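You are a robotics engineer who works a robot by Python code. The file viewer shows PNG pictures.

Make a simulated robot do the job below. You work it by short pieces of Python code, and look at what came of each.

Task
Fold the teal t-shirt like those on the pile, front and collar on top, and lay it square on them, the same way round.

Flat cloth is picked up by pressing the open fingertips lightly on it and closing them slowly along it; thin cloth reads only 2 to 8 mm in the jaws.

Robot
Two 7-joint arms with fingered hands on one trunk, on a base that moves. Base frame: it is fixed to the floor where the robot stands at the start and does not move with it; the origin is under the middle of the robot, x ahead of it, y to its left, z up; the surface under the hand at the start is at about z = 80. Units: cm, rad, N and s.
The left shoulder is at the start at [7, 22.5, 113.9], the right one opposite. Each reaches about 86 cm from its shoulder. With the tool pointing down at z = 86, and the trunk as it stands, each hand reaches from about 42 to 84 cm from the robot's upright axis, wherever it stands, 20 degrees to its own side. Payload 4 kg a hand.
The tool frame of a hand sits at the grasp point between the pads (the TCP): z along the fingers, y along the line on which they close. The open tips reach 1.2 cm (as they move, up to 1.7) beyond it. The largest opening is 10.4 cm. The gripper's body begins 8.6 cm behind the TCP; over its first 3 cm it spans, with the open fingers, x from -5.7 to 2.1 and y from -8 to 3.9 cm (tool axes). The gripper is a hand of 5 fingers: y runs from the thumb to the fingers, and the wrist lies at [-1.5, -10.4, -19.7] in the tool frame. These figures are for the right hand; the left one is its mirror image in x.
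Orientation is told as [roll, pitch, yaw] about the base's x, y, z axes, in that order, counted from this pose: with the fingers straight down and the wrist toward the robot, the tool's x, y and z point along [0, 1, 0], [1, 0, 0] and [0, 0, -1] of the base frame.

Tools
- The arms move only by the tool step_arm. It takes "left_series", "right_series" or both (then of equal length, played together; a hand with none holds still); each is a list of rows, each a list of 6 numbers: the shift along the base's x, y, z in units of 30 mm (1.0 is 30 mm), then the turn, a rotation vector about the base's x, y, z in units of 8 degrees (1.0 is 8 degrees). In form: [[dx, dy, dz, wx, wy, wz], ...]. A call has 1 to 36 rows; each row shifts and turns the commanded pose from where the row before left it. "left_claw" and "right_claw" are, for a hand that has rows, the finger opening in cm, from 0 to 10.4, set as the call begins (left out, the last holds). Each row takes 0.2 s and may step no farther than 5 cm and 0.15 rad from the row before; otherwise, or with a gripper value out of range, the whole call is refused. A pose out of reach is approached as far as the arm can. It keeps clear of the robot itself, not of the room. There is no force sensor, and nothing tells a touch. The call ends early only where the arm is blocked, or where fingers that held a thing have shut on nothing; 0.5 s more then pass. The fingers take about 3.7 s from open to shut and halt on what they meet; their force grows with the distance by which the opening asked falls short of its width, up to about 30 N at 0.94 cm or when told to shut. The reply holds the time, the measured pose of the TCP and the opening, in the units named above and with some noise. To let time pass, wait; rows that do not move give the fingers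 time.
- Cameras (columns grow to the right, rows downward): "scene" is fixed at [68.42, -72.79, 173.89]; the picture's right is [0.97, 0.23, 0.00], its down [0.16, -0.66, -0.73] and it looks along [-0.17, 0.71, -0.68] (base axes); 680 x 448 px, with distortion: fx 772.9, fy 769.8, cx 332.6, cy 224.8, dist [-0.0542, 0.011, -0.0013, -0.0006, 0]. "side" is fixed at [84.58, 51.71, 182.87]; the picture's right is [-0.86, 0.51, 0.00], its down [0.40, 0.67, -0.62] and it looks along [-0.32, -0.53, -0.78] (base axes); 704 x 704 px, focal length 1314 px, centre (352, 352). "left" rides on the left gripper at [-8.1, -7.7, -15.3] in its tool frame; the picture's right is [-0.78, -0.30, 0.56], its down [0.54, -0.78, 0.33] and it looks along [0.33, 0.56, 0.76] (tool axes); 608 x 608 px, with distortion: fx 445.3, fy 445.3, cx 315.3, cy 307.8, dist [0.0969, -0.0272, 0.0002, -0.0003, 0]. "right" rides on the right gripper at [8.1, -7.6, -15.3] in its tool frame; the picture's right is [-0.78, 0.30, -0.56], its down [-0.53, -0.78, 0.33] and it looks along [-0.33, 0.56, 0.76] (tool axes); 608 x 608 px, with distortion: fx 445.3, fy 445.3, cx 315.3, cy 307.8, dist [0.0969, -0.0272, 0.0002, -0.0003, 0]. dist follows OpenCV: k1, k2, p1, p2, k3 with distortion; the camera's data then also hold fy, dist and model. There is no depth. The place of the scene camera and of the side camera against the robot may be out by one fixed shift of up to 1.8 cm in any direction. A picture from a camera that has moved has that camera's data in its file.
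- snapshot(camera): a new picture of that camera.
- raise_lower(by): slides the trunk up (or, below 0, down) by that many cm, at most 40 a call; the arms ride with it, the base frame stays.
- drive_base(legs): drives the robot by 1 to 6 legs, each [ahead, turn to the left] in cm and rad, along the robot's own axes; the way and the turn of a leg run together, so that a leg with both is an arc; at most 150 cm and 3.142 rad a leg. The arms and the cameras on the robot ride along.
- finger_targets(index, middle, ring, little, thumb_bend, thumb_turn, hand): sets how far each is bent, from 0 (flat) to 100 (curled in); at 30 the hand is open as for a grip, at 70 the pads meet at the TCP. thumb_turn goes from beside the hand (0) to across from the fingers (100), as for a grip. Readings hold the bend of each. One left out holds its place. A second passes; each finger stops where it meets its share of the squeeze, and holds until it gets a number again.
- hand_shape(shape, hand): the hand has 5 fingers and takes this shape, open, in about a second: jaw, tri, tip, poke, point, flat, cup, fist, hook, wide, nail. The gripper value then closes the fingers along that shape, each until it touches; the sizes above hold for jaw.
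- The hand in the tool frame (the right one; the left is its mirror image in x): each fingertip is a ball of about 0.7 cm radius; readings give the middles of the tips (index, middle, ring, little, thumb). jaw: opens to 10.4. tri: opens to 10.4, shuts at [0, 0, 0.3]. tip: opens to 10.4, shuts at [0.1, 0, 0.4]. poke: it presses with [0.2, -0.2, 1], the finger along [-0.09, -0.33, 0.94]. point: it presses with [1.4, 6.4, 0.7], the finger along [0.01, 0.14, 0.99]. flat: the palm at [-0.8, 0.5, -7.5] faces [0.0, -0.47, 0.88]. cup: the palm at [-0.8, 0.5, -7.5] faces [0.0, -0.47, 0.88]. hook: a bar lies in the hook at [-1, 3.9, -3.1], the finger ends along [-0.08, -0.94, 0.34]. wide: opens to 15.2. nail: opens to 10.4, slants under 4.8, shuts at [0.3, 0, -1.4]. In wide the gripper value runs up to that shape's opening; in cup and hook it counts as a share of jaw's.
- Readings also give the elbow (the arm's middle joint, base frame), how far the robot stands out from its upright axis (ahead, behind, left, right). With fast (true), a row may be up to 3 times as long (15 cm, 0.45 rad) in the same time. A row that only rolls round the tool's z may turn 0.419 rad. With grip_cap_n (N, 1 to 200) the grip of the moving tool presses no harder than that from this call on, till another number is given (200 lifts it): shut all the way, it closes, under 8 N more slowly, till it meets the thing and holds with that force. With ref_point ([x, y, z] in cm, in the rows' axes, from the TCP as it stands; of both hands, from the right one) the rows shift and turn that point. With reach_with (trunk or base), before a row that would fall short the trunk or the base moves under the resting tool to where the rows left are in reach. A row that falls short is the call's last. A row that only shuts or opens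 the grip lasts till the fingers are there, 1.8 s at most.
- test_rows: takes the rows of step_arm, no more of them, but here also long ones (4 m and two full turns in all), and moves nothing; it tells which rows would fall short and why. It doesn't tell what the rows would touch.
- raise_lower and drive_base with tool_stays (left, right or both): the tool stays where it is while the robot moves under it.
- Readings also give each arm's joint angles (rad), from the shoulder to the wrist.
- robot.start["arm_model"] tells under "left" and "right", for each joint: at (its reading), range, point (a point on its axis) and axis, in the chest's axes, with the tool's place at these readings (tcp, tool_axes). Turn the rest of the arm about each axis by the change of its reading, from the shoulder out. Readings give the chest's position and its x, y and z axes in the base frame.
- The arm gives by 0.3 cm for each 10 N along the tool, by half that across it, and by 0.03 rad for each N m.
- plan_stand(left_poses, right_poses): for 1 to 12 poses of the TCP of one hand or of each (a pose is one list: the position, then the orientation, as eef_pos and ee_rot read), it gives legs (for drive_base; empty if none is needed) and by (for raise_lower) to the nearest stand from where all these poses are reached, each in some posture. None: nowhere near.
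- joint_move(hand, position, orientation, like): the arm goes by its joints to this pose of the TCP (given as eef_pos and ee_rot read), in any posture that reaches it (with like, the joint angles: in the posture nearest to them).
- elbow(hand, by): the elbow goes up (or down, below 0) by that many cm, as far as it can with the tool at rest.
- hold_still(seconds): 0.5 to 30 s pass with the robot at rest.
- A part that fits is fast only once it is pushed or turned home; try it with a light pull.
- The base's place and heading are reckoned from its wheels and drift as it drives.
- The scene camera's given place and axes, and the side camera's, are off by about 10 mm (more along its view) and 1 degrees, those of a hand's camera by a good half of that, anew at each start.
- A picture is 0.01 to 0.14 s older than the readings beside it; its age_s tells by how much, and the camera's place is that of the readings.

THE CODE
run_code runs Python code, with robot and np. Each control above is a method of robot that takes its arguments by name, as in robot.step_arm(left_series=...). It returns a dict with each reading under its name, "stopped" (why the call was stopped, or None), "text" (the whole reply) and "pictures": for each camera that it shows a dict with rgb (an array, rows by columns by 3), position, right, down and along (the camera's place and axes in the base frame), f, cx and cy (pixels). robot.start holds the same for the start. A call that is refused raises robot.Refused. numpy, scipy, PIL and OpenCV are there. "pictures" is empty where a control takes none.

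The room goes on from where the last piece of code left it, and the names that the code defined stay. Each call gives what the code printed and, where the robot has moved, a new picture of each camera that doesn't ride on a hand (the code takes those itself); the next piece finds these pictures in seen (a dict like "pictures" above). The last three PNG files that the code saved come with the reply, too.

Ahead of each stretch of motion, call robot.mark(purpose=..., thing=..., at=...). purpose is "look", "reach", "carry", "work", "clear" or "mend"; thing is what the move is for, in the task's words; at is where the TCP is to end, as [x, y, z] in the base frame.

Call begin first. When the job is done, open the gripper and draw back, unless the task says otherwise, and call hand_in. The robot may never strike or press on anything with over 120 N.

Request:
begin()

```text
The code runs in /workdir/runs/start0.
clock: 0.0
left_eef_pos: [55.2, 22.53, 111.64]
left_ee_rot: [0.0, 0.0, 0.0]
left_finger_gap: 10.37
left_shape: jaw
left_bend: [30.0, 30.0, 30.0, 30.0, 30.0, 97.0]
left_fingertips: [[-0.64, 5.8, 0.29], [1.12, 5.92, 0.39], [2.8, 6.08, -0.02], [4.31, 5.7, -1.9], [0.0, -5.93, 0.26]]
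left_joint angles: [1.602, 0.857, -1.044, 1.855, 1.206, -1.71, 0.867]
left_elbow: [29.9, 46.3, 115.6]
right_eef_pos: [42.01, -23.74, 101.47]
right_ee_rot: [0.0, 0.0, -0.002]
right_finger_gap: 10.37
right_shape: jaw
right_bend: [30.0, 30.0, 30.0, 30.0, 30.0, 97.0]
right_fingertips: [[0.62, 5.81, 0.23], [-1.14, 5.99, 0.42], [-2.83, 5.81, 0.04], [-4.26, 5.78, -1.91], [0.1, -5.85, 0.22]]
right_joint angles: [1.29, 1.189, -0.941, 2.442, 1.178, -1.642, 1.136]
right_elbow: [20.6, -52.5, 111.2]
trunk travel left (down, up): [-63.4, 30.6]
robot x, y, heading: [0.18, 0.06, -0.002]
stands out: [63.0, 27.0, 54.0, 60.0]
chest position: [0.02, 0.02, 113.93]
chest axes: [[1.0, 0.0, -0.0001], [0.0, 1.0, 0.0], [0.0001, 0.0, 1.0]]
at 0 s; pictures: scene, side
```

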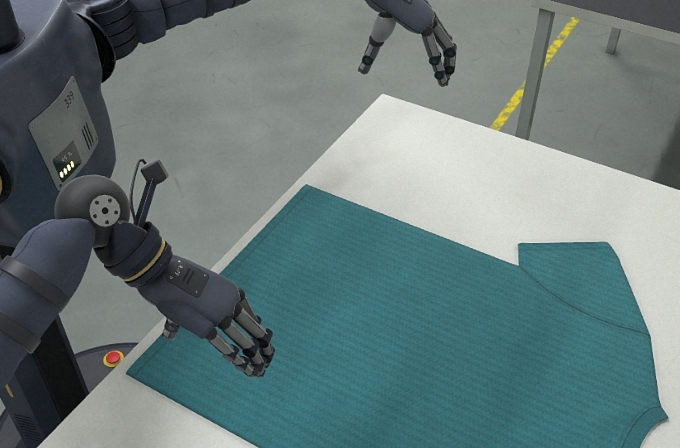

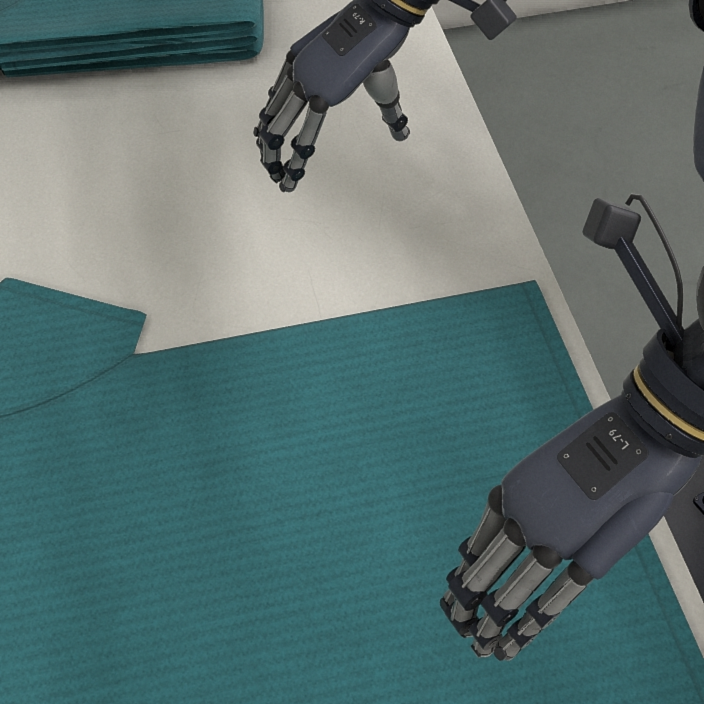

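```python
from PIL import Image
import cv2, json
print(robot.start.keys())
P={}
for c in ['scene','side','left','right']:
    r=robot.snapshot(camera=c)
    P[c]=r['pictures'][c]
    print(c,{k:v for k,v in P[c].items() if k!='rgb'})
    Image.fromarray(P[c]['rgb']).save(f'{c}0.png')
print(robot.start['arm_model'])
```

```text
dict_keys(['stopped', 'text', 'clock', 'left_eef_pos', 'left_ee_rot', 'left_finger_gap', 'left_shape', 'left_bend', 'left_fingertips', 'left_joint angles', 'left_elbow', 'right_eef_pos', 'right_ee_rot', 'right_finger_gap', 'right_shape', 'right_bend', 'right_fingertips', 'right_joint angles', 'right_elbow', 'trunk travel left (down, up)', 'robot x, y, heading', 'stands out', 'chest position', 'chest axes', 'pictures', 'arm_model'])
scene {'position': array([ 68.42, -72.79, 173.89]), 'right': array([0.9728, 0.2316, 0.    ]), 'down': array([ 0.158 , -0.6638, -0.731 ]), 'along': array([-0.1693,  0.7111, -0.6824]), 'f': 772.9, 'cx': 332.6, 'cy': 224.8, 'fy': 769.8, 'dist': array([-0.0542,  0.011 , -0.0013, -0.0006,  0.    ]), 'model': 'radial', 'age_s': 0.113}
side {'position': array([ 84.58,  51.71, 182.87]), 'right': array([-0.8582,  0.5133,  0.    ]), 'down': array([ 0.4018,  0.6719, -0.6222]), 'along': array([-0.3194, -0.534 , -0.7829]), 'f': 1313.7, 'cx': 352.0, 'cy': 352.0, 'age_s': 0.066}
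left {'position': array([ 47.54,  14.5 , 126.87]), 'right': array([-0.2946, -0.776 , -0.5577]), 'down': array([-0.7767,  0.5346, -0.3334]), 'along': array([ 0.5568,  0.3349, -0.7601]), 'f': 445.3, 'cx': 315.3, 'cy': 307.8, 'fy': 445.3, 'dist': array([ 0.0969, -0.0272,  0.0002, -0.0003,  0.    ]), 'model': 'radial', 'age_s': 0.017}
right {'position': array([ 34.43, -15.48, 116.7 ]), 'right': array([ 0.2946, -0.7761,  0.5576]), 'down': array([-0.7772, -0.5341, -0.3328]), 'along': array([ 0.556 , -0.3353, -0.7605]), 'f': 445.3, 'cx': 315.3, 'cy': 307.8, 'fy': 445.3, 'dist': array([ 0.0969, -0.0272,  0.0002, -0.0003,  0.    ]), 'model': 'radial', 'age_s': 0.031}
{'left': {'at': [1.60169, 0.85661, -1.04301, 1.85598, 1.2062, -1.7106, 0.86743], 'range': [[-1.15192, 2.96706], [-0.40143, 2.56563], [-2.56563, 2.56563], [0.03491, 2.51327], [-2.86234, 2.86234], [-2.00713, 2.00713], [-3.00197, 3.00197]], 'point': [[6.98, 15.5, 0.01], [6.98, 22.5, 0.01], [13.46, 29.98, 0.21], [29.86, 46.31, 1.72], [35.71, 39.94, 6.98], [44.71, 24.01, 17.46], [48.02, 24.01, 13.06]], 'axis': [[0.0, -1.0, 0.0], [-0.0309, 0.0, 0.9995], [-0.6547, -0.7556, -0.0203], [0.4071, -0.3299, -0.8517], [-0.427, 0.7556, -0.4967], [-0.6092, -0.6463, -0.4595], [-0.6022, 0.0001, 0.7983]], 'slides': [False, False, False, False, False, False, False], 'tcp': [55.17, 22.51, -2.26], 'tool_axes': [[0.0005, 1.0, 0.0003], [1.0, -0.0005, 0.0005], [0.0005, 0.0003, -1.0]]}, 'right': {'at': [1.28893, 1.18857, -0.94161, 2.44224, 1.17792, -1.64201, 1.13603], 'range': [[-1.15192, 2.96706], [-0.40143, 2.56563], [-2.56563, 2.56563], [0.03491, 2.51327], [-2.86234, 2.86234], [-2.00713, 2.00713], [-3.00197, 3.00197]], 'point': [[6.98, -15.5, 0.01], [6.98, -22.5, 0.01], [10.53, -31.68, -1.02], [20.58, -52.51, -2.7], [25.32, -44.28, 0.78], [31.53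, -25.22, 7.29], [34.84, -25.23, 2.9]], 'axis': [[0.0, -1.0, 0.0], [-0.278, 0.0, -0.9606], [0.3583, -0.9278, -0.1037], [-0.2998, -0.2195, 0.9284], [0.2949, 0.9042, 0.309], [0.7234, -0.4225, 0.546], [0.6017, -0.0019, -0.7987]], 'slides': [False, False, False, False, False, False, False], 'tcp': [41.98, -23.75, -12.43], 'tool_axes': [[0.0023, 1.0, -0.0007], [1.0, -0.0023, -0.0001], [-0.0001, -0.0007, -1.0]]}}
at 0 s; pictures: side0.png, left0.png, right0.png
```

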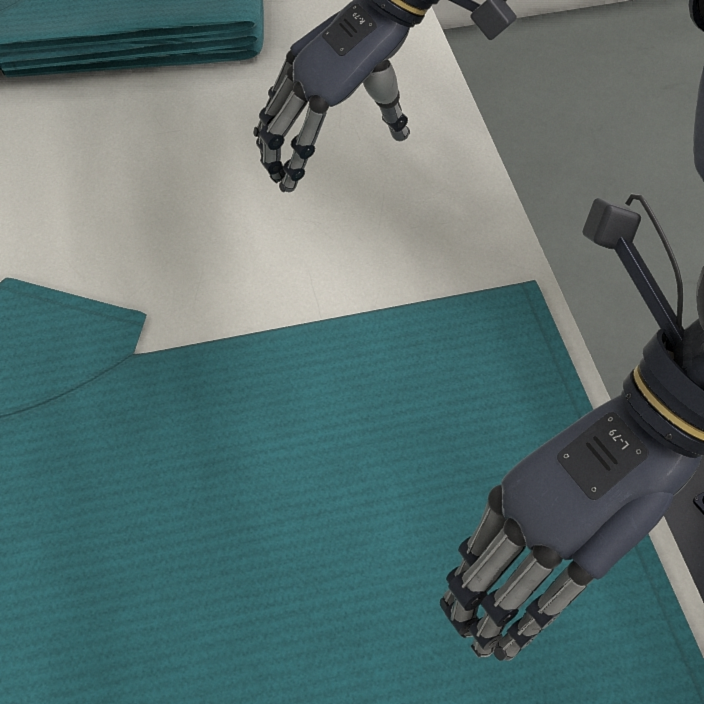

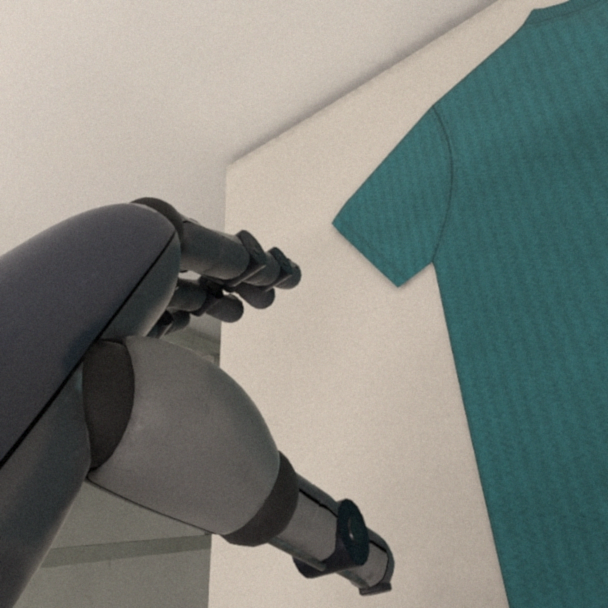

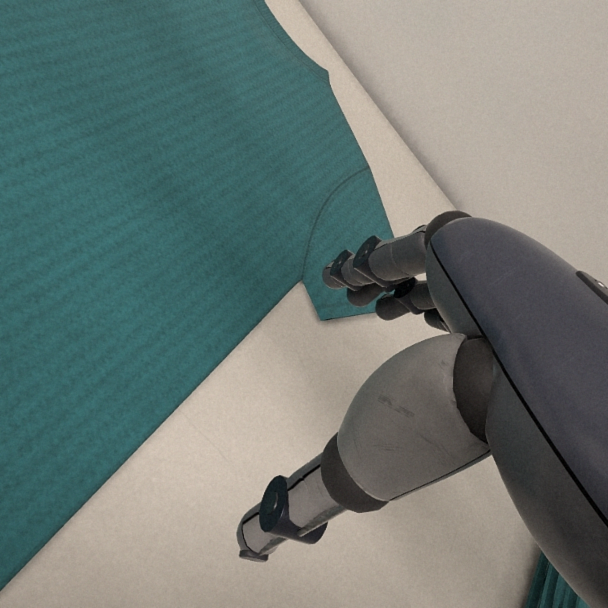

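```python
def KD(p):
    K=np.array([[p['f'],0,p['cx']],[0,p.get('fy',p['f']),p['cy']],[0,0,1.]])
    D=np.array(p.get('dist',np.zeros(5)),float)
    R=np.array([p['right'],p['down'],p['along']],float)
    return K,D,R,np.array(p['position'],float)
def ray(p,u,v):
    K,D,R,C=KD(p)
    n=cv2.undistortPoints(np.array([[[u,v]]],float),K,D)[0,0]
    d=R.T@np.array([n[0],n[1],1]); return C,d/np.linalg.norm(d)
def bp(p,u,v,z=80):
    C,d=ray(p,u,v); return C+d*(z-C[2])/d[2]
def proj(p,X):
    K,D,R,C=KD(p)
    X=np.atleast_2d(np.array(X,float))
    Y=(X-C)@R.T
    x=Y[:,0]/Y[:,2]; y=Y[:,1]/Y[:,2]
    r2=x*x+y*y
    f=1+D[0]*r2+D[1]*r2**2
    xd=x*f+2*D[2]*x*y+D[3]*(r2+2*x*x); yd=y*f+D[2]*(r2+2*y*y)+2*D[3]*x*y
    uv=np.stack([K[0,0]*xd+K[0,2],K[1,1]*yd+K[1,2]],1)
    uv[(Y[:,2]<=0)|(r2>1.6)]=-1000
    return uv
def ortho(p,z=80,xr=(20,120),yr=(-80,60),s=6,grid=10):
    # picture up = +x, picture left = +y
    H=int((xr[1]-xr[0])*s); W=int((yr[1]-yr[0])*s)
    xs=xr[1]-(np.arange(H)+.5)/s; ys=yr[1]-(np.arange(W)+.5)/s
    X,Y=np.meshgrid(xs,ys,indexing='ij')
    uv=proj(p,np.stack([X.ravel(),Y.ravel(),np.full(X.size,z)],1)).astype(np.float32)
    im=cv2.remap(np.ascontiguousarray(p['rgb']),uv[:,0].reshape(H,W),uv[:,1].reshape(H,W),cv2.INTER_LINEAR)
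    if grid:
        ov=im.copy()
        for x in range(int(np.ceil(xr[0]/grid))*grid,int(xr[1])+1,grid):
            r=int((xr[1]-x)*s); cv2.line(ov,(0,r),(W,r),(255,255,0),1); cv2.putText(im,str(x),(2,r-2),0,.4,(255,0,0),1); cv2.putText(ov,str(x),(2,r-2),0,.4,(255,0,0),1)
        for y in range(int(np.ceil(yr[0]/grid))*grid,int(yr[1])+1,grid):
            c=int((yr[1]-y)*s); cv2.line(ov,(c,0),(c,H),(255,255,0),1); cv2.putText(im,str(y),(c+2,12),0,.4,(255,0,0),1); cv2.putText(ov,str(y),(c+2,12),0,.4,(255,0,0),1)
        im=cv2.addWeighted(im,.7,ov,.3,0)
    return im
def save(im,n): Image.fromarray(im).save(n)
save(ortho(P['scene']),'o_scene.png'); save(ortho(P['side']),'o_side.png')
a=ortho(P['left']); b=ortho(P['right']); save(np.vstack([a,b]),'o_hands.png')
```

```text
at 0 s; pictures: o_scene.png, o_side.png, o_hands.png
```

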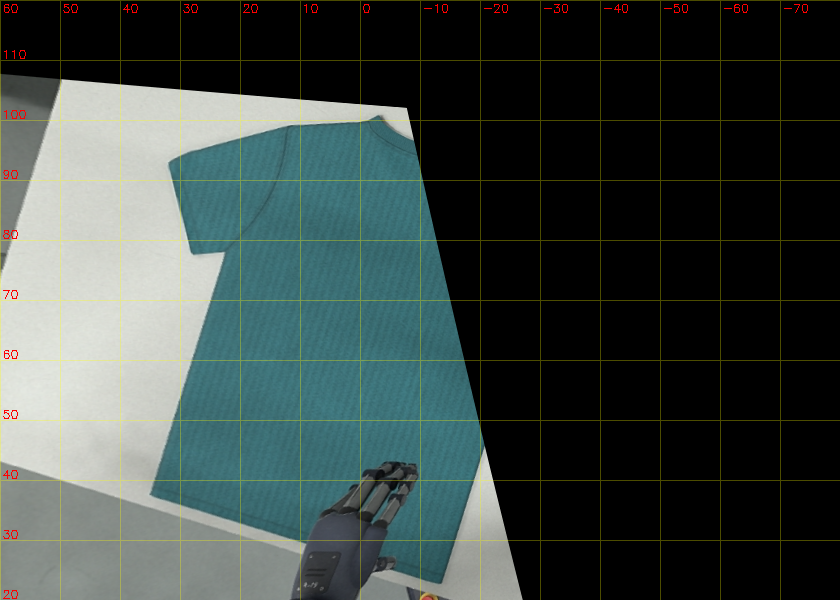

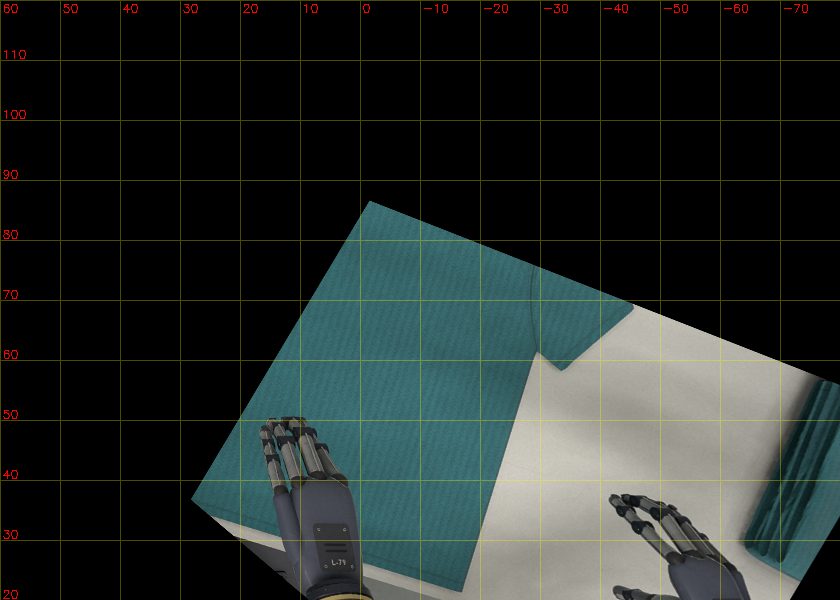

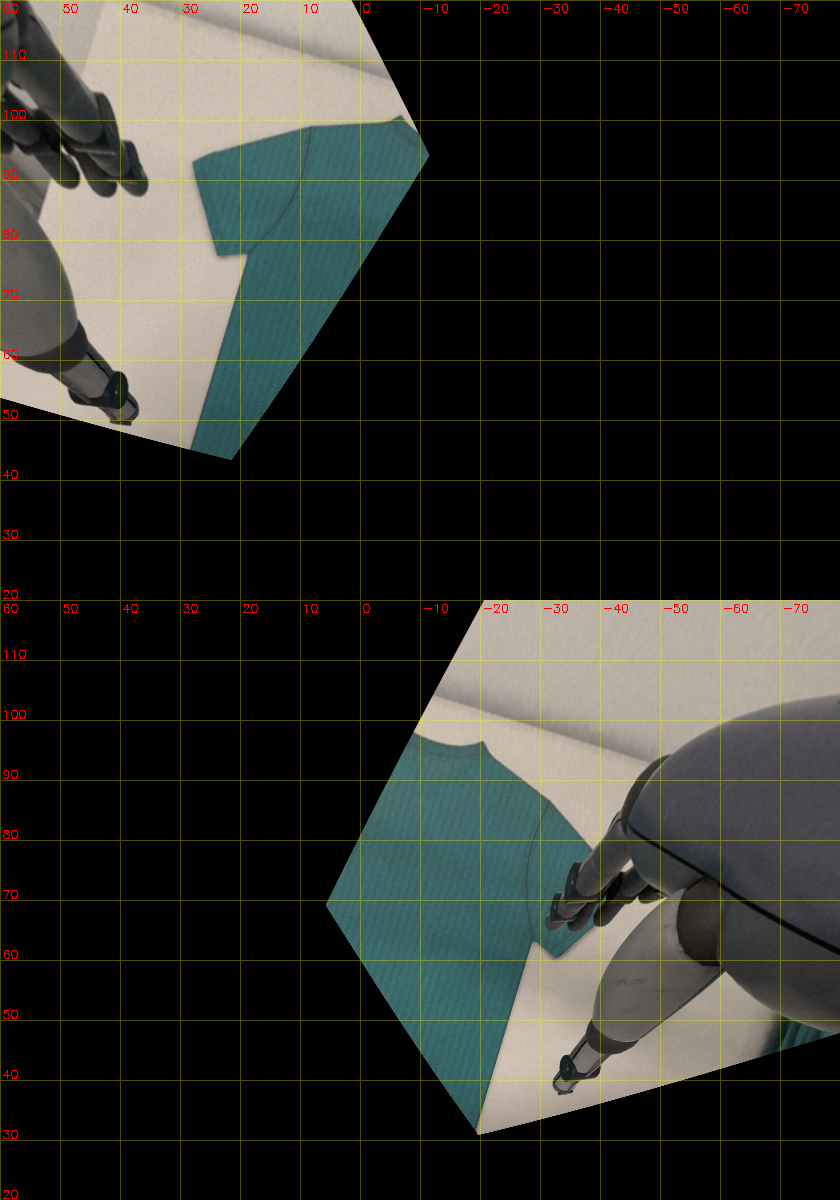

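```python
def zoom(p,x0,y0,x1,y1,k=4,gain=1.0):
    im=p['rgb'][y0:y1,x0:x1]
    im=cv2.resize(im,None,fx=k,fy=k,interpolation=cv2.INTER_CUBIC)
    return np.clip(im.astype(float)*gain,0,255).astype(np.uint8)
save(zoom(P['side'],0,0,300,110,4,1.6),'z1.png')
save(zoom(P['scene'],500,220,680,448,4,1.3),'z2.png')
save(zoom(P['right'],200,0,420,200,4,1.4),'z3.png')
```

```text
at 0 s; pictures: z1.png, z2.png, z3.png
```

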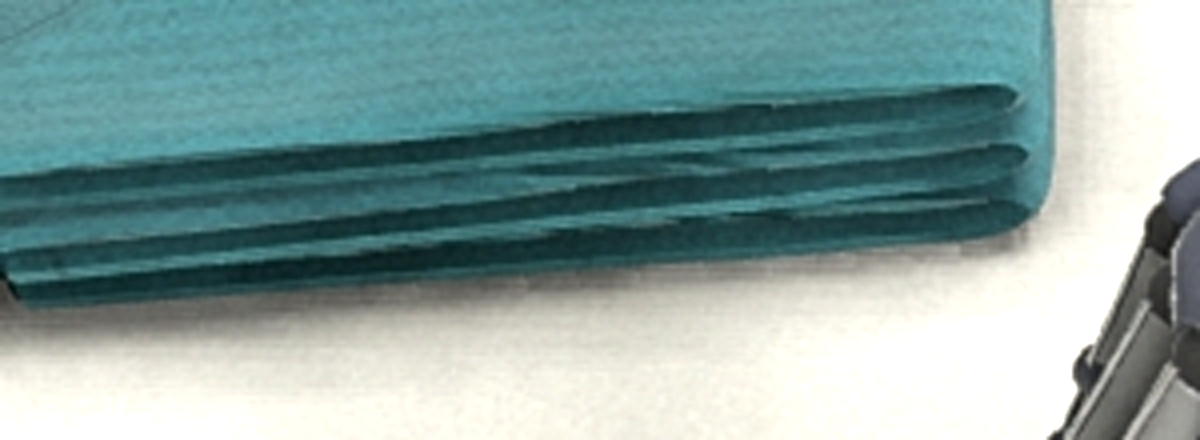

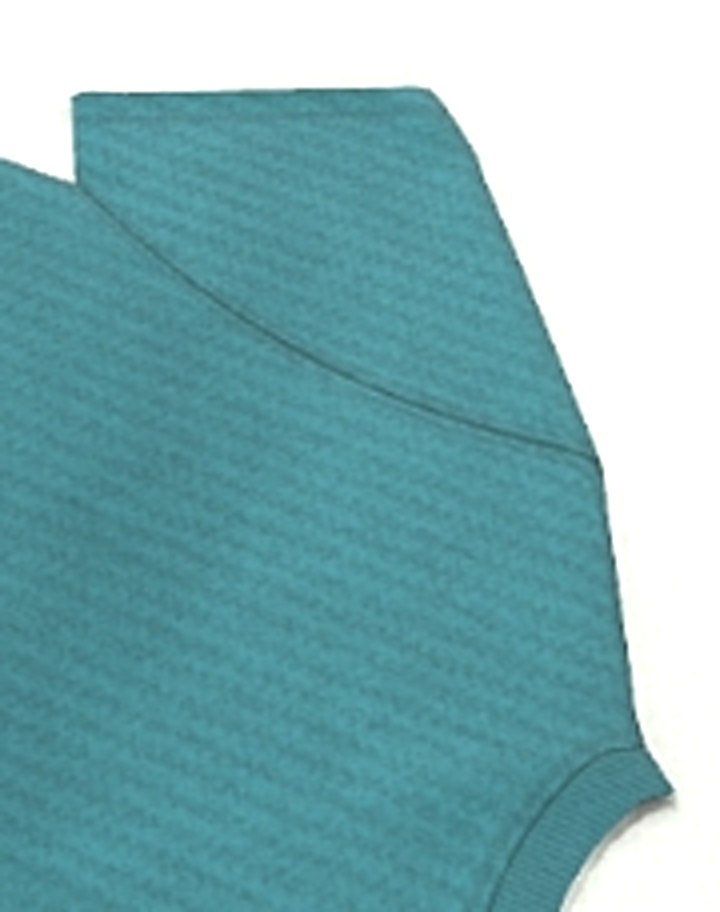

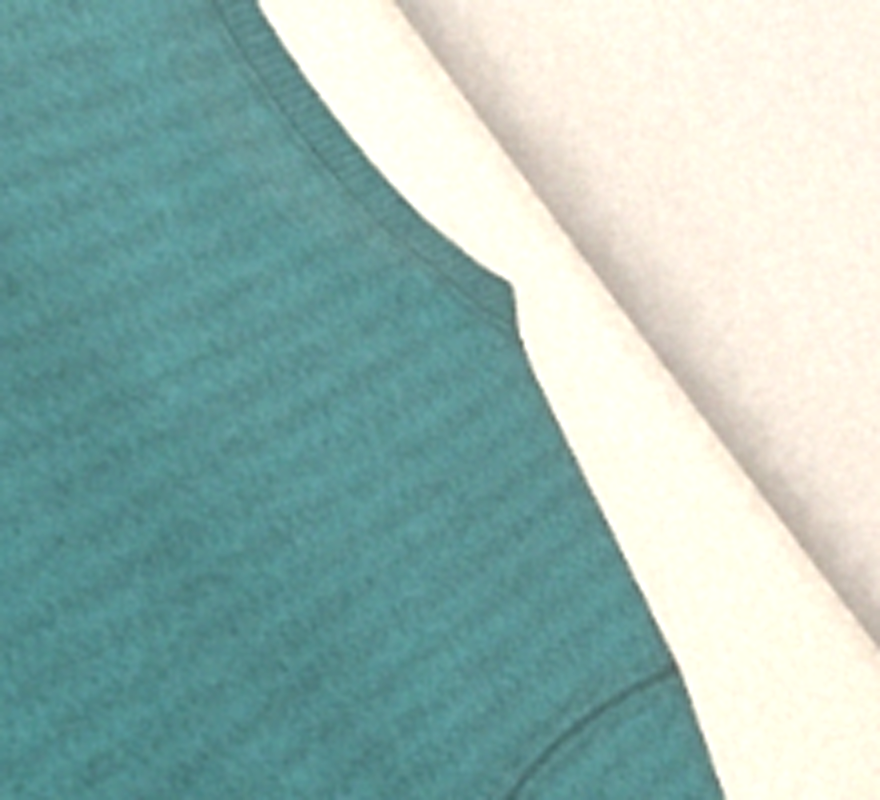

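```python
save(zoom(P['scene'],0,0,300,448,3,1.7),'z1.png')
save(zoom(P['scene'],340,0,480,110,6,1.5),'z2.png')
save(zoom(P['side'],400,0,704,440,3,1.5),'z3.png')
```

```text
at 0 s; pictures: z1.png, z2.png, z3.png
```

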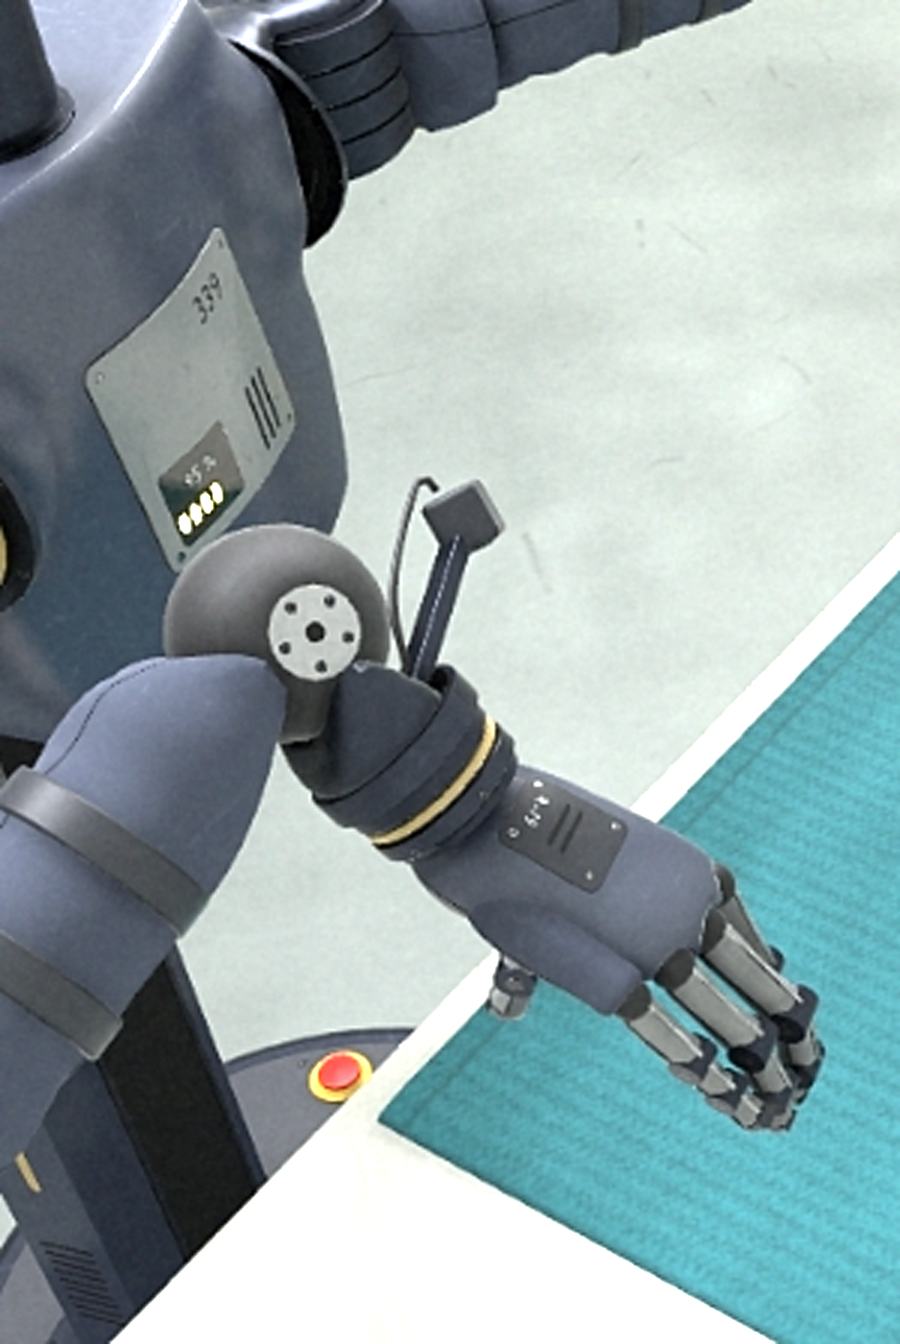

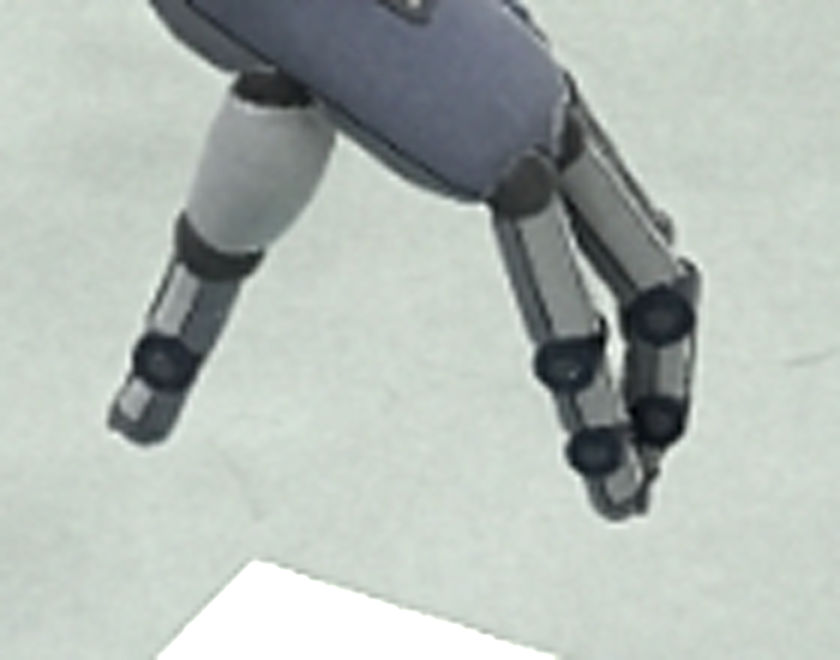

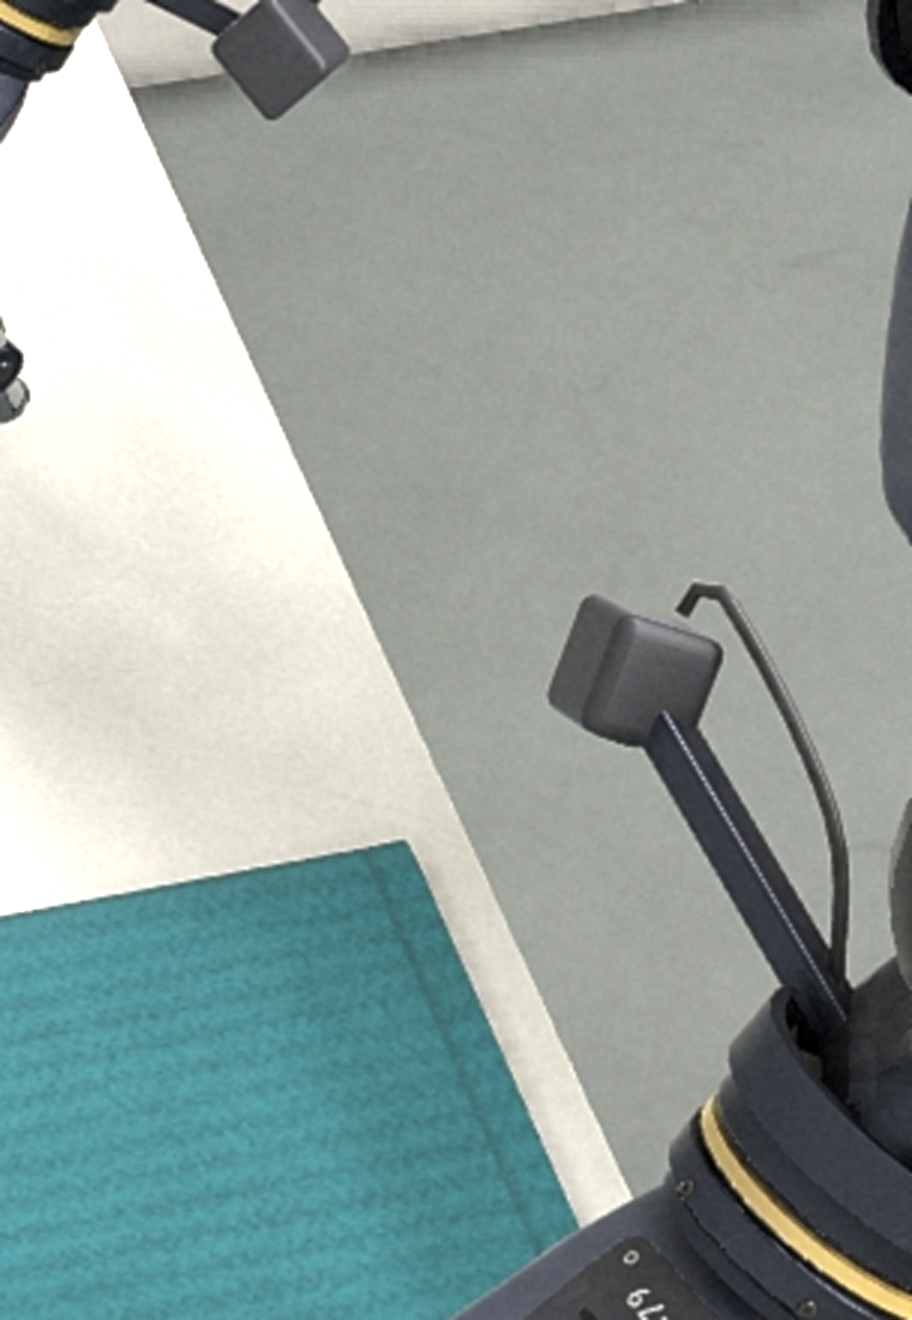

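```python
def tealmask(rgb):
    f=cv2.GaussianBlur(rgb.astype(np.float32),(0,0),0.8)
    return ((f[...,1]-f[...,0])/(f.sum(2)+20)>0.07).astype(np.uint8)
for c in P:
    m=tealmask(P[c]['rgb'])
    cs,_=cv2.findContours(m,cv2.RETR_EXTERNAL,cv2.CHAIN_APPROX_NONE)
    for k in cs:
        if cv2.contourArea(k)>800:
            ap=cv2.approxPolyDP(k,2.0,True)[:,0]
            print(c,[(int(a),int(b),*np.round(bp(P[c],a,b)[:2],1).tolist()) for a,b in ap])
print(bp(P['side'],445,29,0),bp(P['side'],630,1,0))
```

```text
scene [(127, 371, 22.8, -13.2), (129, 375, 23.4, -13.8), (258, 447, 45.6, -20.8), (639, 447, 96.5, -8.9), (647, 432, 97.7, -6.2), (658, 421, 99.3, -4.0), (666, 418, 100.5, -3.3), (657, 397, 99.5, 0.1), (646, 327, 98.6, 13.4), (619, 261, 94.8, 27.5), (607, 243, 92.9, 31.6), (521, 243, 78.1, 28.1), (518, 245, 77.7, 27.5), (519, 264, 78.1, 22.8), (516, 266, 77.6, 22.2), (307, 185, 37.9, 34.7), (300, 189, 36.9, 33.2), (220, 273, 29.6, 9.2), (243, 290, 34.5, 6.4), (260, 324, 39.4, 0.2), (271, 332, 41.5, -1.0), (273, 352, 42.9, -4.6), (263, 374, 42.6, -8.9), (259, 377, 42.2, -9.5), (248, 376, 40.6, -9.8), (225, 359, 36.3, -7.6), (206, 338, 32.1, -4.5), (178, 326, 27.0, -3.2), (176, 335, 27.4, -5.0), (171, 340, 27.0, -6.1), (161, 335, 25.1, -5.5)]
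side [(0, 283, 69.4, -45.2), (0, 703, 86.5, -1.6), (703, 703, 36.7, 28.2), (703, 658, 34.1, 25.1), (647, 535, 30.6, 13.2), (603, 576, 36.6, 14.5), (593, 579, 37.5, 14.3), (550, 624, 43.3, 15.9), (510, 660, 48.2, 16.9), (500, 660, 48.9, 16.4), (494, 654, 49.1, 15.7), (478, 657, 50.4, 15.2), (472, 649, 50.4, 14.4), (474, 637, 49.6, 13.5), (462, 636, 50.4, 12.9), (441, 605, 50.4, 9.6), (443, 595, 49.7, 8.8), (449, 588, 48.9, 8.5), (447, 578, 48.5, 7.6), (462, 559, 46.3, 6.7), (459, 548, 45.9, 5.7), (478, 525, 43.1, 4.6), (491, 489, 39.9, 2.0), (500, 484, 38.9, 2.0), (502, 478, 38.3, 1.5), (524, 457, 35.2, 0.7), (591, 410, 26.5, -0.5), (534, 281, 21.4, -16.8), (137, 355, 61.2, -29.1), (133, 351, 61.4, -29.8), (144, 314, 58.3, -33.7), (14, 279, 68.0, -45.0), (5, 279, 68.8, -45.5)]
side [(0, 0, 51.7, -90.5), (0, 69, 56.7, -77.7), (7, 76, 56.4, -76.0), (243, 59, 30.6, -64.3), (255, 55, 29.0, -64.2), (262, 42, 27.1, -66.0), (261, 0, 23.2, -73.4)]
left [(344, 502, 57.8, 40.2), (339, 510, 57.3, 41.1), (341, 531, 55.4, 41.6), (352, 558, 52.7, 41.3), (356, 562, 52.2, 41.0), (363, 562, 52.0, 40.2), (367, 552, 52.6, 39.4), (366, 530, 54.4, 38.7), (354, 506, 57.0, 39.2)]
left [(607, 0, 94.1, -11.6), (569, 0, 98.0, -9.7), (564, 4, 98.0, -9.1), (533, 11, 100.5, -6.8), (525, 24, 99.6, -5.2), (429, 110, 98.5, 8.8), (347, 202, 94.3, 24.5), (333, 223, 92.7, 27.7), (397, 285, 77.6, 23.7), (429, 262, 77.9, 19.0), (435, 265, 77.1, 18.6), (510, 607, 45.0, 28.2), (607, 607, 43.3, 21.4)]
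right [(541, 554, 50.3, -70.4), (525, 607, 44.1, -67.5), (588, 607, 47.6, -79.1)]
right [(263, 0, 97.9, -8.9), (0, 0, 69.1, 5.7), (0, 588, 31.6, -19.2), (298, 280, 63.0, -28.6), (301, 279, 63.4, -28.9), (321, 319, 60.5, -32.8), (373, 311, 65.7, -38.8), (385, 294, 69.1, -39.8), (382, 292, 69.0, -39.3), (364, 307, 65.4, -37.5), (355, 307, 64.6, -36.3), (348, 301, 64.7, -35.2), (347, 288, 66.2, -34.5), (331, 289, 64.7, -32.7), (323, 282, 64.8, -31.4), (323, 268, 66.5, -30.8), (333, 260, 68.4, -31.6), (335, 263, 68.2, -32.0), (331, 273, 66.6, -32.0), (337, 270, 67.5, -32.5), (333, 266, 67.7, -31.9), (337, 264, 68.3, -32.3), (341, 255, 69.9, -32.4), (344, 259, 69.6, -32.9), (348, 249, 71.4, -33.0), (354, 252, 71.6, -33.9), (357, 258, 71.1, -34.5), (359, 251, 72.2, -34.5), (369, 239, 75.1, -35.3), (373, 242, 75.1, -36.0), (376, 235, 76.5, -36.1), (382, 239, 76.6, -37.1), (392, 236, 78.3, -38.4), (371, 175, 85.3, -32.4), (330, 91, 93.3, -22.1), (326, 72, 96.0, -20.4), (297, 48, 95.3, -15.6), (273, 18, 96.5, -11.1)]
[ -54.46101628 -140.72363819    0.        ] [ -95.83029522 -127.6727694     0.        ]
at 0 s; pictures: none, as the robot has not moved
```

```python
from scipy.spatial.transform import Rotation as Rot
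from scipy.optimize import least_squares
AM=robot.start['arm_model']
R0=np.array([[0,1,0],[1,0,0],[0,0,-1.]]).T
def rpy2R(r): return Rot.from_euler('xyz',r).as_matrix()@R0
def R2rpy(R): return Rot.from_matrix(R@R0.T).as_euler('xyz')
def rotm(k,t):
    k=np.asarray(k,float);k=k/np.linalg.norm(k);K=np.array([[0,-k[2],k[1]],[k[2],0,-k[0]],[-k[1],k[0],0]])
    return np.eye(3)+np.sin(t)*K+(1-np.cos(t))*K@K
def fk(h,q,full=False):
    m=AM[h]; R=np.eye(3); t=np.zeros(3); pts=[];axs=[]
    for i in range(7):
        p=np.array(m['point'][i]); a=np.array(m['axis'][i])
        pts.append(R@p+t); axs.append(R@a)
        Ri=rotm(a,q[i]-m['at'][i]); t=R@(p-Ri@p)+t; R=R@Ri
    pos=R@np.array(m['tcp'])+t; Rt=R@np.array(m['tool_axes']).T
    return (pos,Rt,np.array(pts),np.array(axs)) if full else (pos,Rt)
def ik(h,pos,R,q0=None,it=80,marg=0.03):
    m=AM[h]; lo,hi=np.array(m['range']).T; lo=lo+marg; hi=hi-marg
    q=np.array(m['at'] if q0 is None else q0,float)
    for _ in range(it):
        p,Rt,pts,axs=fk(h,q,True)
        e=np.r_[pos-p,20*Rot.from_matrix(R@Rt.T).as_rotvec()]
        if np.linalg.norm(e)<0.02: break
        J=np.vstack([np.cross(axs,p-pts).T,20*axs.T])
        act=np.ones(7)
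        for _2 in range(3):
            Ja=J*act
            dq=Ja.T@np.linalg.solve(Ja@Ja.T+4*np.eye(6),e)
            bad=((q<=lo+1e-6)&(dq<0))|((q>=hi-1e-6)&(dq>0))
            if not bad.any(): break
            act[bad]=0
        dq*=min(1,0.3/np.abs(dq).max()) if np.abs(dq).max()>0 else 1
        q=np.clip(q+dq,lo,hi)
    return q,np.linalg.norm(e)
for h in AM:
    p=np.array(AM[h]['point']); print(h,np.linalg.norm(p[3]-p[1]),np.linalg.norm(p[5]-p[3]))
# table direction from the shirt's edges
for nm,(c,p1,p2) in {'L side scene':('scene',(307,185),(516,265)),'hem scene':('scene',(127,374),(306,184)),'R side side':('side',(536,280),(135,354)),'R side hand':('right',(0,590),(301,280)),'L side hand':('left',(509,607),(434,264)),'edge side':('side',(434,12),(608,398)),'edge scene':('scene',(38,447),(382,94))}.items():
    A=bp(P[c],*p1);B=bp(P[c],*p2); d=B-A; print(nm,A.round(1),B.round(1),np.degrees(np.arctan2(d[1],d[0])).round(1),np.linalg.norm(d).round(1))
```

```text
left 33.0656105342091 31.073462954746454
right 33.059101621187466 31.055542178490462
L side scene [37.9 34.7 80. ] [77.6 22.5 80. ] -17.0 41.6
hem scene [ 23.  -13.7  80. ] [37.6 34.9 80. ] 73.3 50.7
R side side [ 21.2 -16.8  80. ] [ 61.3 -29.4  80. ] -17.3 42.1
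R side hand [ 31.5 -19.2  80. ] [ 63.3 -28.9  80. ] -16.9 33.1
L side hand [45.1 28.3 80. ] [77.2 18.6 80. ] -16.7 33.6
edge side [  5.7 -60.1  80. ] [24.2 -0.8 80. ] 72.7 62.1
edge scene [ 16.2 -28.   80. ] [45.9 68.3 80. ] 72.9 100.8
at 0 s; pictures: none, as the robot has not moved
```

```python
TH=np.radians(-17.0); U=np.array([np.cos(TH),np.sin(TH),0]); V=np.array([-np.sin(TH),np.cos(TH),0]); Z=np.array([0,0,1.])
O=26.9*U+15.6*V
def T(a,b,z=80): return O+a*U+b*V+z*Z
def toT(X): X=np.asarray(X,float); return np.array([(X-O)@U,(X-O)@V,X[2]])
def ori(h,psi,side=0,pitch=0):
    # psi: direction of tool y from table u (deg); side: index side down (deg); pitch: fingers point forward (deg)
    R=rotm(Z,TH+np.radians(psi))@R0
    R=R@rotm([0,1,0],np.radians(side)*(-1 if h=='right' else 1))
    R=R@rotm([1,0,0],-np.radians(pitch))
    return R
R=ori('right',90,30); print('wrist rel',toT(O+R@np.array([-1.5,-10.4,-19.7])), toT(O+ori('right',0,0,30)@np.array([0,0,1.])))
def chestT(ar,br,hd,zc=113.93):
    return T(ar,br,zc), rotm(Z,TH+np.radians(hd))
def selfclear(h,q):
    p,Rt,pts,_=fk(h,q,True)
    S=[pts[3]+(pts[5]-pts[3])*t for t in np.linspace(0,1,6)]+[pts[1]+(pts[3]-pts[1])*t for t in (0.6,0.8)]
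    d=[np.hypot(max(s[0]-13,0),max(abs(s[1])-15,0)) for s in S]
    return min(d)
def feas(h,st,X,R,q0=None):
    C,Rc=chestT(*st); q,e=ik(h,Rc.T@(X-C),Rc.T@R,q0)
    return q,e
import itertools,time
def check(st,Rl,Rr):
    out=[]
    for h,L in (('left',Rl),('right',Rr)):
        q=None
        for X,R in L:
            q,e=feas(h,st,X,R,q); out.append((round(e,1),round(selfclear(h,q))))
    return out
t=time.time()
for ar,br,hd in [(-26.9,-15.6,45),(-26.9,-15.6,60),(-22,-10,50),(-22,-5,50),(-22,-5,65),(-22,0,50),(-22,-10,65),(-22,-10,80),(-20,-10,90),(-20,-20,90)]:
    print(ar,br,hd,check((ar,br,hd),[(T(3,23,81),ori('left',90,0)),(T(3,5,82),ori('left',90,0,20))],[(T(51,35,81),ori('right',90,30)),(T(51,35,81),ori('right',70,20)),(T(51,-7,82),ori('right',90,20,20))]))
print(time.time()-t)
```

```text
wrist rel [ -8.55096189 -10.4         17.81070045] [ 5.00000000e-01 -2.81616328e-16 -8.66025404e-01]
-26.9 -15.6 45 [(np.float64(0.0), 17), (np.float64(1.9), 11), (np.float64(7.5), 14), (np.float64(8.9), 14), (np.float64(5.4), 22)]
-26.9 -15.6 60 [(np.float64(0.0), 14), (np.float64(5.2), 8), (np.float64(3.1), 18), (np.float64(3.2), 17), (np.float64(6.7), 24)]
-22 -10 50 [(np.float64(0.0), 16), (np.float64(5.6), 6), (np.float64(0.0), 18), (np.float64(0.2), 16), (np.float64(0.0), 27)]
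-22 -5 50 [(np.float64(0.0), 15), (np.float64(8.3), 4), (np.float64(0.0), 20), (np.float64(0.0), 19), (np.float64(0.1), 27)]
-22 -5 65 [(np.float64(0.0), 13), (np.float64(10.8), 1), (np.float64(0.0), 24), (np.float64(0.0), 23), (np.float64(0.0), 27)]
-22 0 50 [(np.float64(0.0), 12), (np.float64(11.1), 3), (np.float64(0.0), 21), (np.float64(0.0), 21), (np.float64(0.0), 27)]
-22 -10 65 [(np.float64(0.0), 13), (np.float64(8.2), 3), (np.float64(0.0), 23), (np.float64(0.0), 22), (np.float64(0.0), 27)]
-22 -10 80 [(np.float64(0.0), 11), (np.float64(2.6), 0), (np.float64(0.0), 26), (np.float64(0.0), 26), (np.float64(0.0), 25)]
-20 -10 90 [(np.float64(0.4), 8), (np.float64(1.9), 0), (np.float64(0.0), 27), (np.float64(0.0), 27), (np.float64(0.0), 21)]
-20 -20 90 [(np.float64(0.0), 11), (np.float64(1.5), 0), (np.float64(0.0), 26), (np.float64(0.0), 26), (np.float64(0.0), 23)]
0.49656057357788086
at 0 s; pictures: none, as the robot has not moved
```

```python
rng=np.random.default_rng(0)
def best(h,st,X,R,n=6):
    b=None
    lo,hi=np.array(AM[h]['range']).T
    for i in range(n):
        q0=np.array(AM[h]['at'])+(rng.normal(0,0.6,7) if i else 0)
        q,e=feas(h,st,X,R,np.clip(q0,lo+.05,hi-.05))
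        sc=selfclear(h,q); key=(e>0.2,e if e>0.2 else -sc)
        if b is None or key<b[0]: b=(key,q,e,sc)
    return b[1:]
def f(h,st,X,R):
    q,e,sc=best(h,st,X,R); return f'{e:.1f}/{sc:.0f}'
for st in [(-22,-12,50),(-22,-12,65),(-22,-18,65),(-21,-15,80),(-21,-15,90),(-21,-22,90),(-21,-28,90)]:
    print(st,'far',[f('right',st,X,R) for X,R in [(T(51,35,81),ori('right',90,30)),(T(51,-7,82),ori('right',90,30,20)),(T(62,12,81),ori('right',90,30)),(T(62,-5,90),ori('right',90,30))]])
    for psi in (90,45,0,-45,-90):
        print('    near',psi,[f('left',st,T(3,b,z),ori('left',psi)) for b,z in ((23,81),(12,81),(5,82),(-5,90))])
```

```text
(-22, -12, 50) far ['0.2/16', '0.0/27', '0.0/23', '0.0/27']
    near 90 ['0.0/17', '0.0/12', '0.0/7', '4.8/4']
    near 45 ['0.0/19', '0.0/11', '0.0/6', '1.4/0']
    near 0 ['0.0/22', '0.0/16', '0.0/11', '0.0/3']
    near -45 ['0.0/21', '0.0/19', '0.0/18', '0.0/11']
    near -90 ['0.0/19', '0.0/18', '0.0/17', '0.0/14']
(-22, -12, 65) far ['0.0/22', '0.0/27', '0.0/26', '0.0/27']
    near 90 ['0.0/14', '0.0/9', '2.0/5', '8.4/2']
    near 45 ['0.0/17', '0.0/10', '0.0/4', '3.7/0']
    near 0 ['0.0/18', '0.0/16', '0.0/10', '0.0/1']
    near -45 ['0.0/18', '0.0/16', '0.0/15', '0.0/9']
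    near -90 ['0.0/15', '0.0/14', '0.0/14', '0.0/13']
(-22, -18, 65) far ['0.0/20', '0.0/27', '0.0/25', '0.0/27']
    near 90 ['0.0/15', '0.0/13', '0.0/8', '4.8/4']
    near 45 ['0.0/17', '0.0/15', '0.0/9', '0.1/0']
    near 0 ['0.0/19', '0.0/17', '0.0/15', '0.0/6']
    near -45 ['0.0/18', '0.0/17', '0.0/17', '0.0/14']
    near -90 ['0.0/15', '0.0/14', '0.0/15', '0.0/14']
(-21, -15, 80) far ['0.0/25', '0.0/24', '0.0/27', '0.0/25']
    near 90 ['0.0/13', '0.1/8', '3.2/3', '9.4/0']
    near 45 ['0.0/15', '0.0/10', '0.0/3', '3.6/0']
    near 0 ['0.0/16', '0.0/15', '0.0/11', '0.0/1']
    near -45 ['0.0/13', '0.0/14', '0.0/14', '0.0/8']
    near -90 ['0.0/12', '0.0/11', '0.0/12', '0.9/11']
(-21, -15, 90) far ['0.0/27', '0.0/23', '0.0/27', '0.0/25']
    near 90 ['0.4/9', '2.1/5', '3.3/0', '10.7/0']
    near 45 ['0.0/13', '0.0/8', '0.0/1', '3.7/0']
    near 0 ['0.0/14', '0.0/13', '0.0/8', '1.0/0']
    near -45 ['0.0/12', '0.0/13', '0.0/12', '0.5/6']
    near -90 ['4.1/11', '2.2/11', '2.6/11', '5.5/10']
(-21, -22, 90) far ['0.0/26', '0.0/23', '0.0/27', '0.0/24']
    near 90 ['0.1/10', '0.9/8', '2.4/6', '7.3/0']
    near 45 ['0.0/13', '0.0/13', '0.0/8', '2.3/0']
    near 0 ['0.0/14', '0.0/13', '0.0/13', '0.0/5']
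    near -45 ['0.7/11', '0.0/12', '0.0/13', '0.0/12']
    near -90 ['6.0/12', '3.4/11', '2.1/11', '3.8/12']
(-21, -28, 90) far ['0.0/24', '0.0/24', '0.0/27', '0.0/25']
    near 90 ['0.5/11', '0.2/10', '1.2/8', '5.4/4']
    near 45 ['0.0/13', '0.0/13', '0.0/12', '0.0/4']
    near 0 ['0.0/12', '0.0/14', '0.0/14', '0.0/12']
    near -45 ['3.1/11', '0.0/11', '0.0/12', '0.0/12']
    near -90 ['8.0/11', '4.5/11', '3.2/11', '2.3/12']
at 0 s; pictures: none, as the robot has not moved
```

```python
def g(h,st,X,Rs):
    o=[best(h,st,X,R,3) for R in Rs]; o.sort(key=lambda t:(t[1]>0.2,t[1] if t[1]>.2 else -t[2])); return f'{o[0][1]:.1f}/{o[0][2]:.0f}'
for ar in (-21,):
  for br in (-10,-18,-26,-34):
    for hd in (20,30,40,50,60):
        st=(ar,br,hd)
        print(st,'S1 far',g('right',st,T(51,35,81),[ori('right',90,35)]),'| S2 far',g('right',st,T(60,12,81),[ori('right',90,35)]),g('right',st,T(60,-40,82),[ori('right',90,35,0),ori('right',60,35,15),ori('right',45,25,25)]),
          'near',g('left',st,T(4,12,81),[ori('left',-90)]),g('left',st,T(4,-15,92),[ori('left',-90)]),g('left',st,T(4,-40,82),[ori('left',-90),ori('left',-90,0,25),ori('left',-70,0,25)]))
```

```text
(-21, -10, 20) S1 far 8.0/11 | S2 far 1.8/14 0.0/25 near 0.0/24 0.0/14 0.0/9
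(-21, -10, 30) S1 far 4.8/12 | S2 far 0.0/18 0.0/27 near 0.0/22 0.0/13 0.6/0
(-21, -10, 40) S1 far 1.0/14 | S2 far 0.0/21 0.0/27 near 0.0/20 0.0/11 1.9/0
(-21, -10, 50) S1 far 0.0/18 | S2 far 0.0/24 0.0/27 near 0.0/17 0.0/8 3.3/0
(-21, -10, 60) S1 far 0.0/22 | S2 far 0.0/26 0.0/26 near 0.0/14 2.3/7 3.5/0
(-21, -18, 20) S1 far 13.6/11 | S2 far 6.0/14 0.0/25 near 0.0/26 0.0/17 0.0/10
(-21, -18, 30) S1 far 10.5/13 | S2 far 2.2/15 0.0/27 near 0.0/23 0.0/16 0.0/8
(-21, -18, 40) S1 far 6.7/13 | S2 far 0.0/18 0.0/27 near 0.0/21 0.0/15 0.0/7
(-21, -18, 50) S1 far 2.9/14 | S2 far 0.0/22 0.0/27 near 0.0/18 0.0/14 0.0/0
(-21, -18, 60) S1 far 0.0/18 | S2 far 0.0/25 0.0/27 near 0.0/15 0.0/12 0.0/0
(-21, -26, 20) S1 far 19.8/11 | S2 far 10.0/12 0.0/24 near 0.0/26 0.0/19 0.0/13
(-21, -26, 30) S1 far 16.1/11 | S2 far 6.4/13 0.0/26 near 0.0/24 0.0/19 0.0/12
(-21, -26, 40) S1 far 12.5/12 | S2 far 2.5/15 0.0/27 near 0.0/21 0.0/17 0.0/10
(-21, -26, 50) S1 far 8.7/15 | S2 far 0.0/19 0.0/27 near 0.0/19 0.0/16 0.0/8
(-21, -26, 60) S1 far 5.4/15 | S2 far 0.0/22 0.0/27 near 0.0/17 0.0/13 0.0/2
(-21, -34, 20) S1 far 26.3/11 | S2 far 14.8/12 0.0/23 near 0.0/26 0.0/22 0.0/16
(-21, -34, 30) S1 far 22.0/11 | S2 far 10.9/13 0.0/25 near 0.0/24 0.0/22 0.0/15
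(-21, -34, 40) S1 far 18.6/12 | S2 far 7.6/14 0.0/27 near 0.0/21 0.0/19 0.0/14
(-21, -34, 50) S1 far 14.7/14 | S2 far 7.6/17 0.0/27 near 0.0/18 0.0/18 0.0/12
(-21, -34, 60) S1 far 11.1/15 | S2 far 0.7/18 0.0/27 near 0.0/15 0.0/16 0.0/10
at 0 s; pictures: none, as the robot has not moved
```

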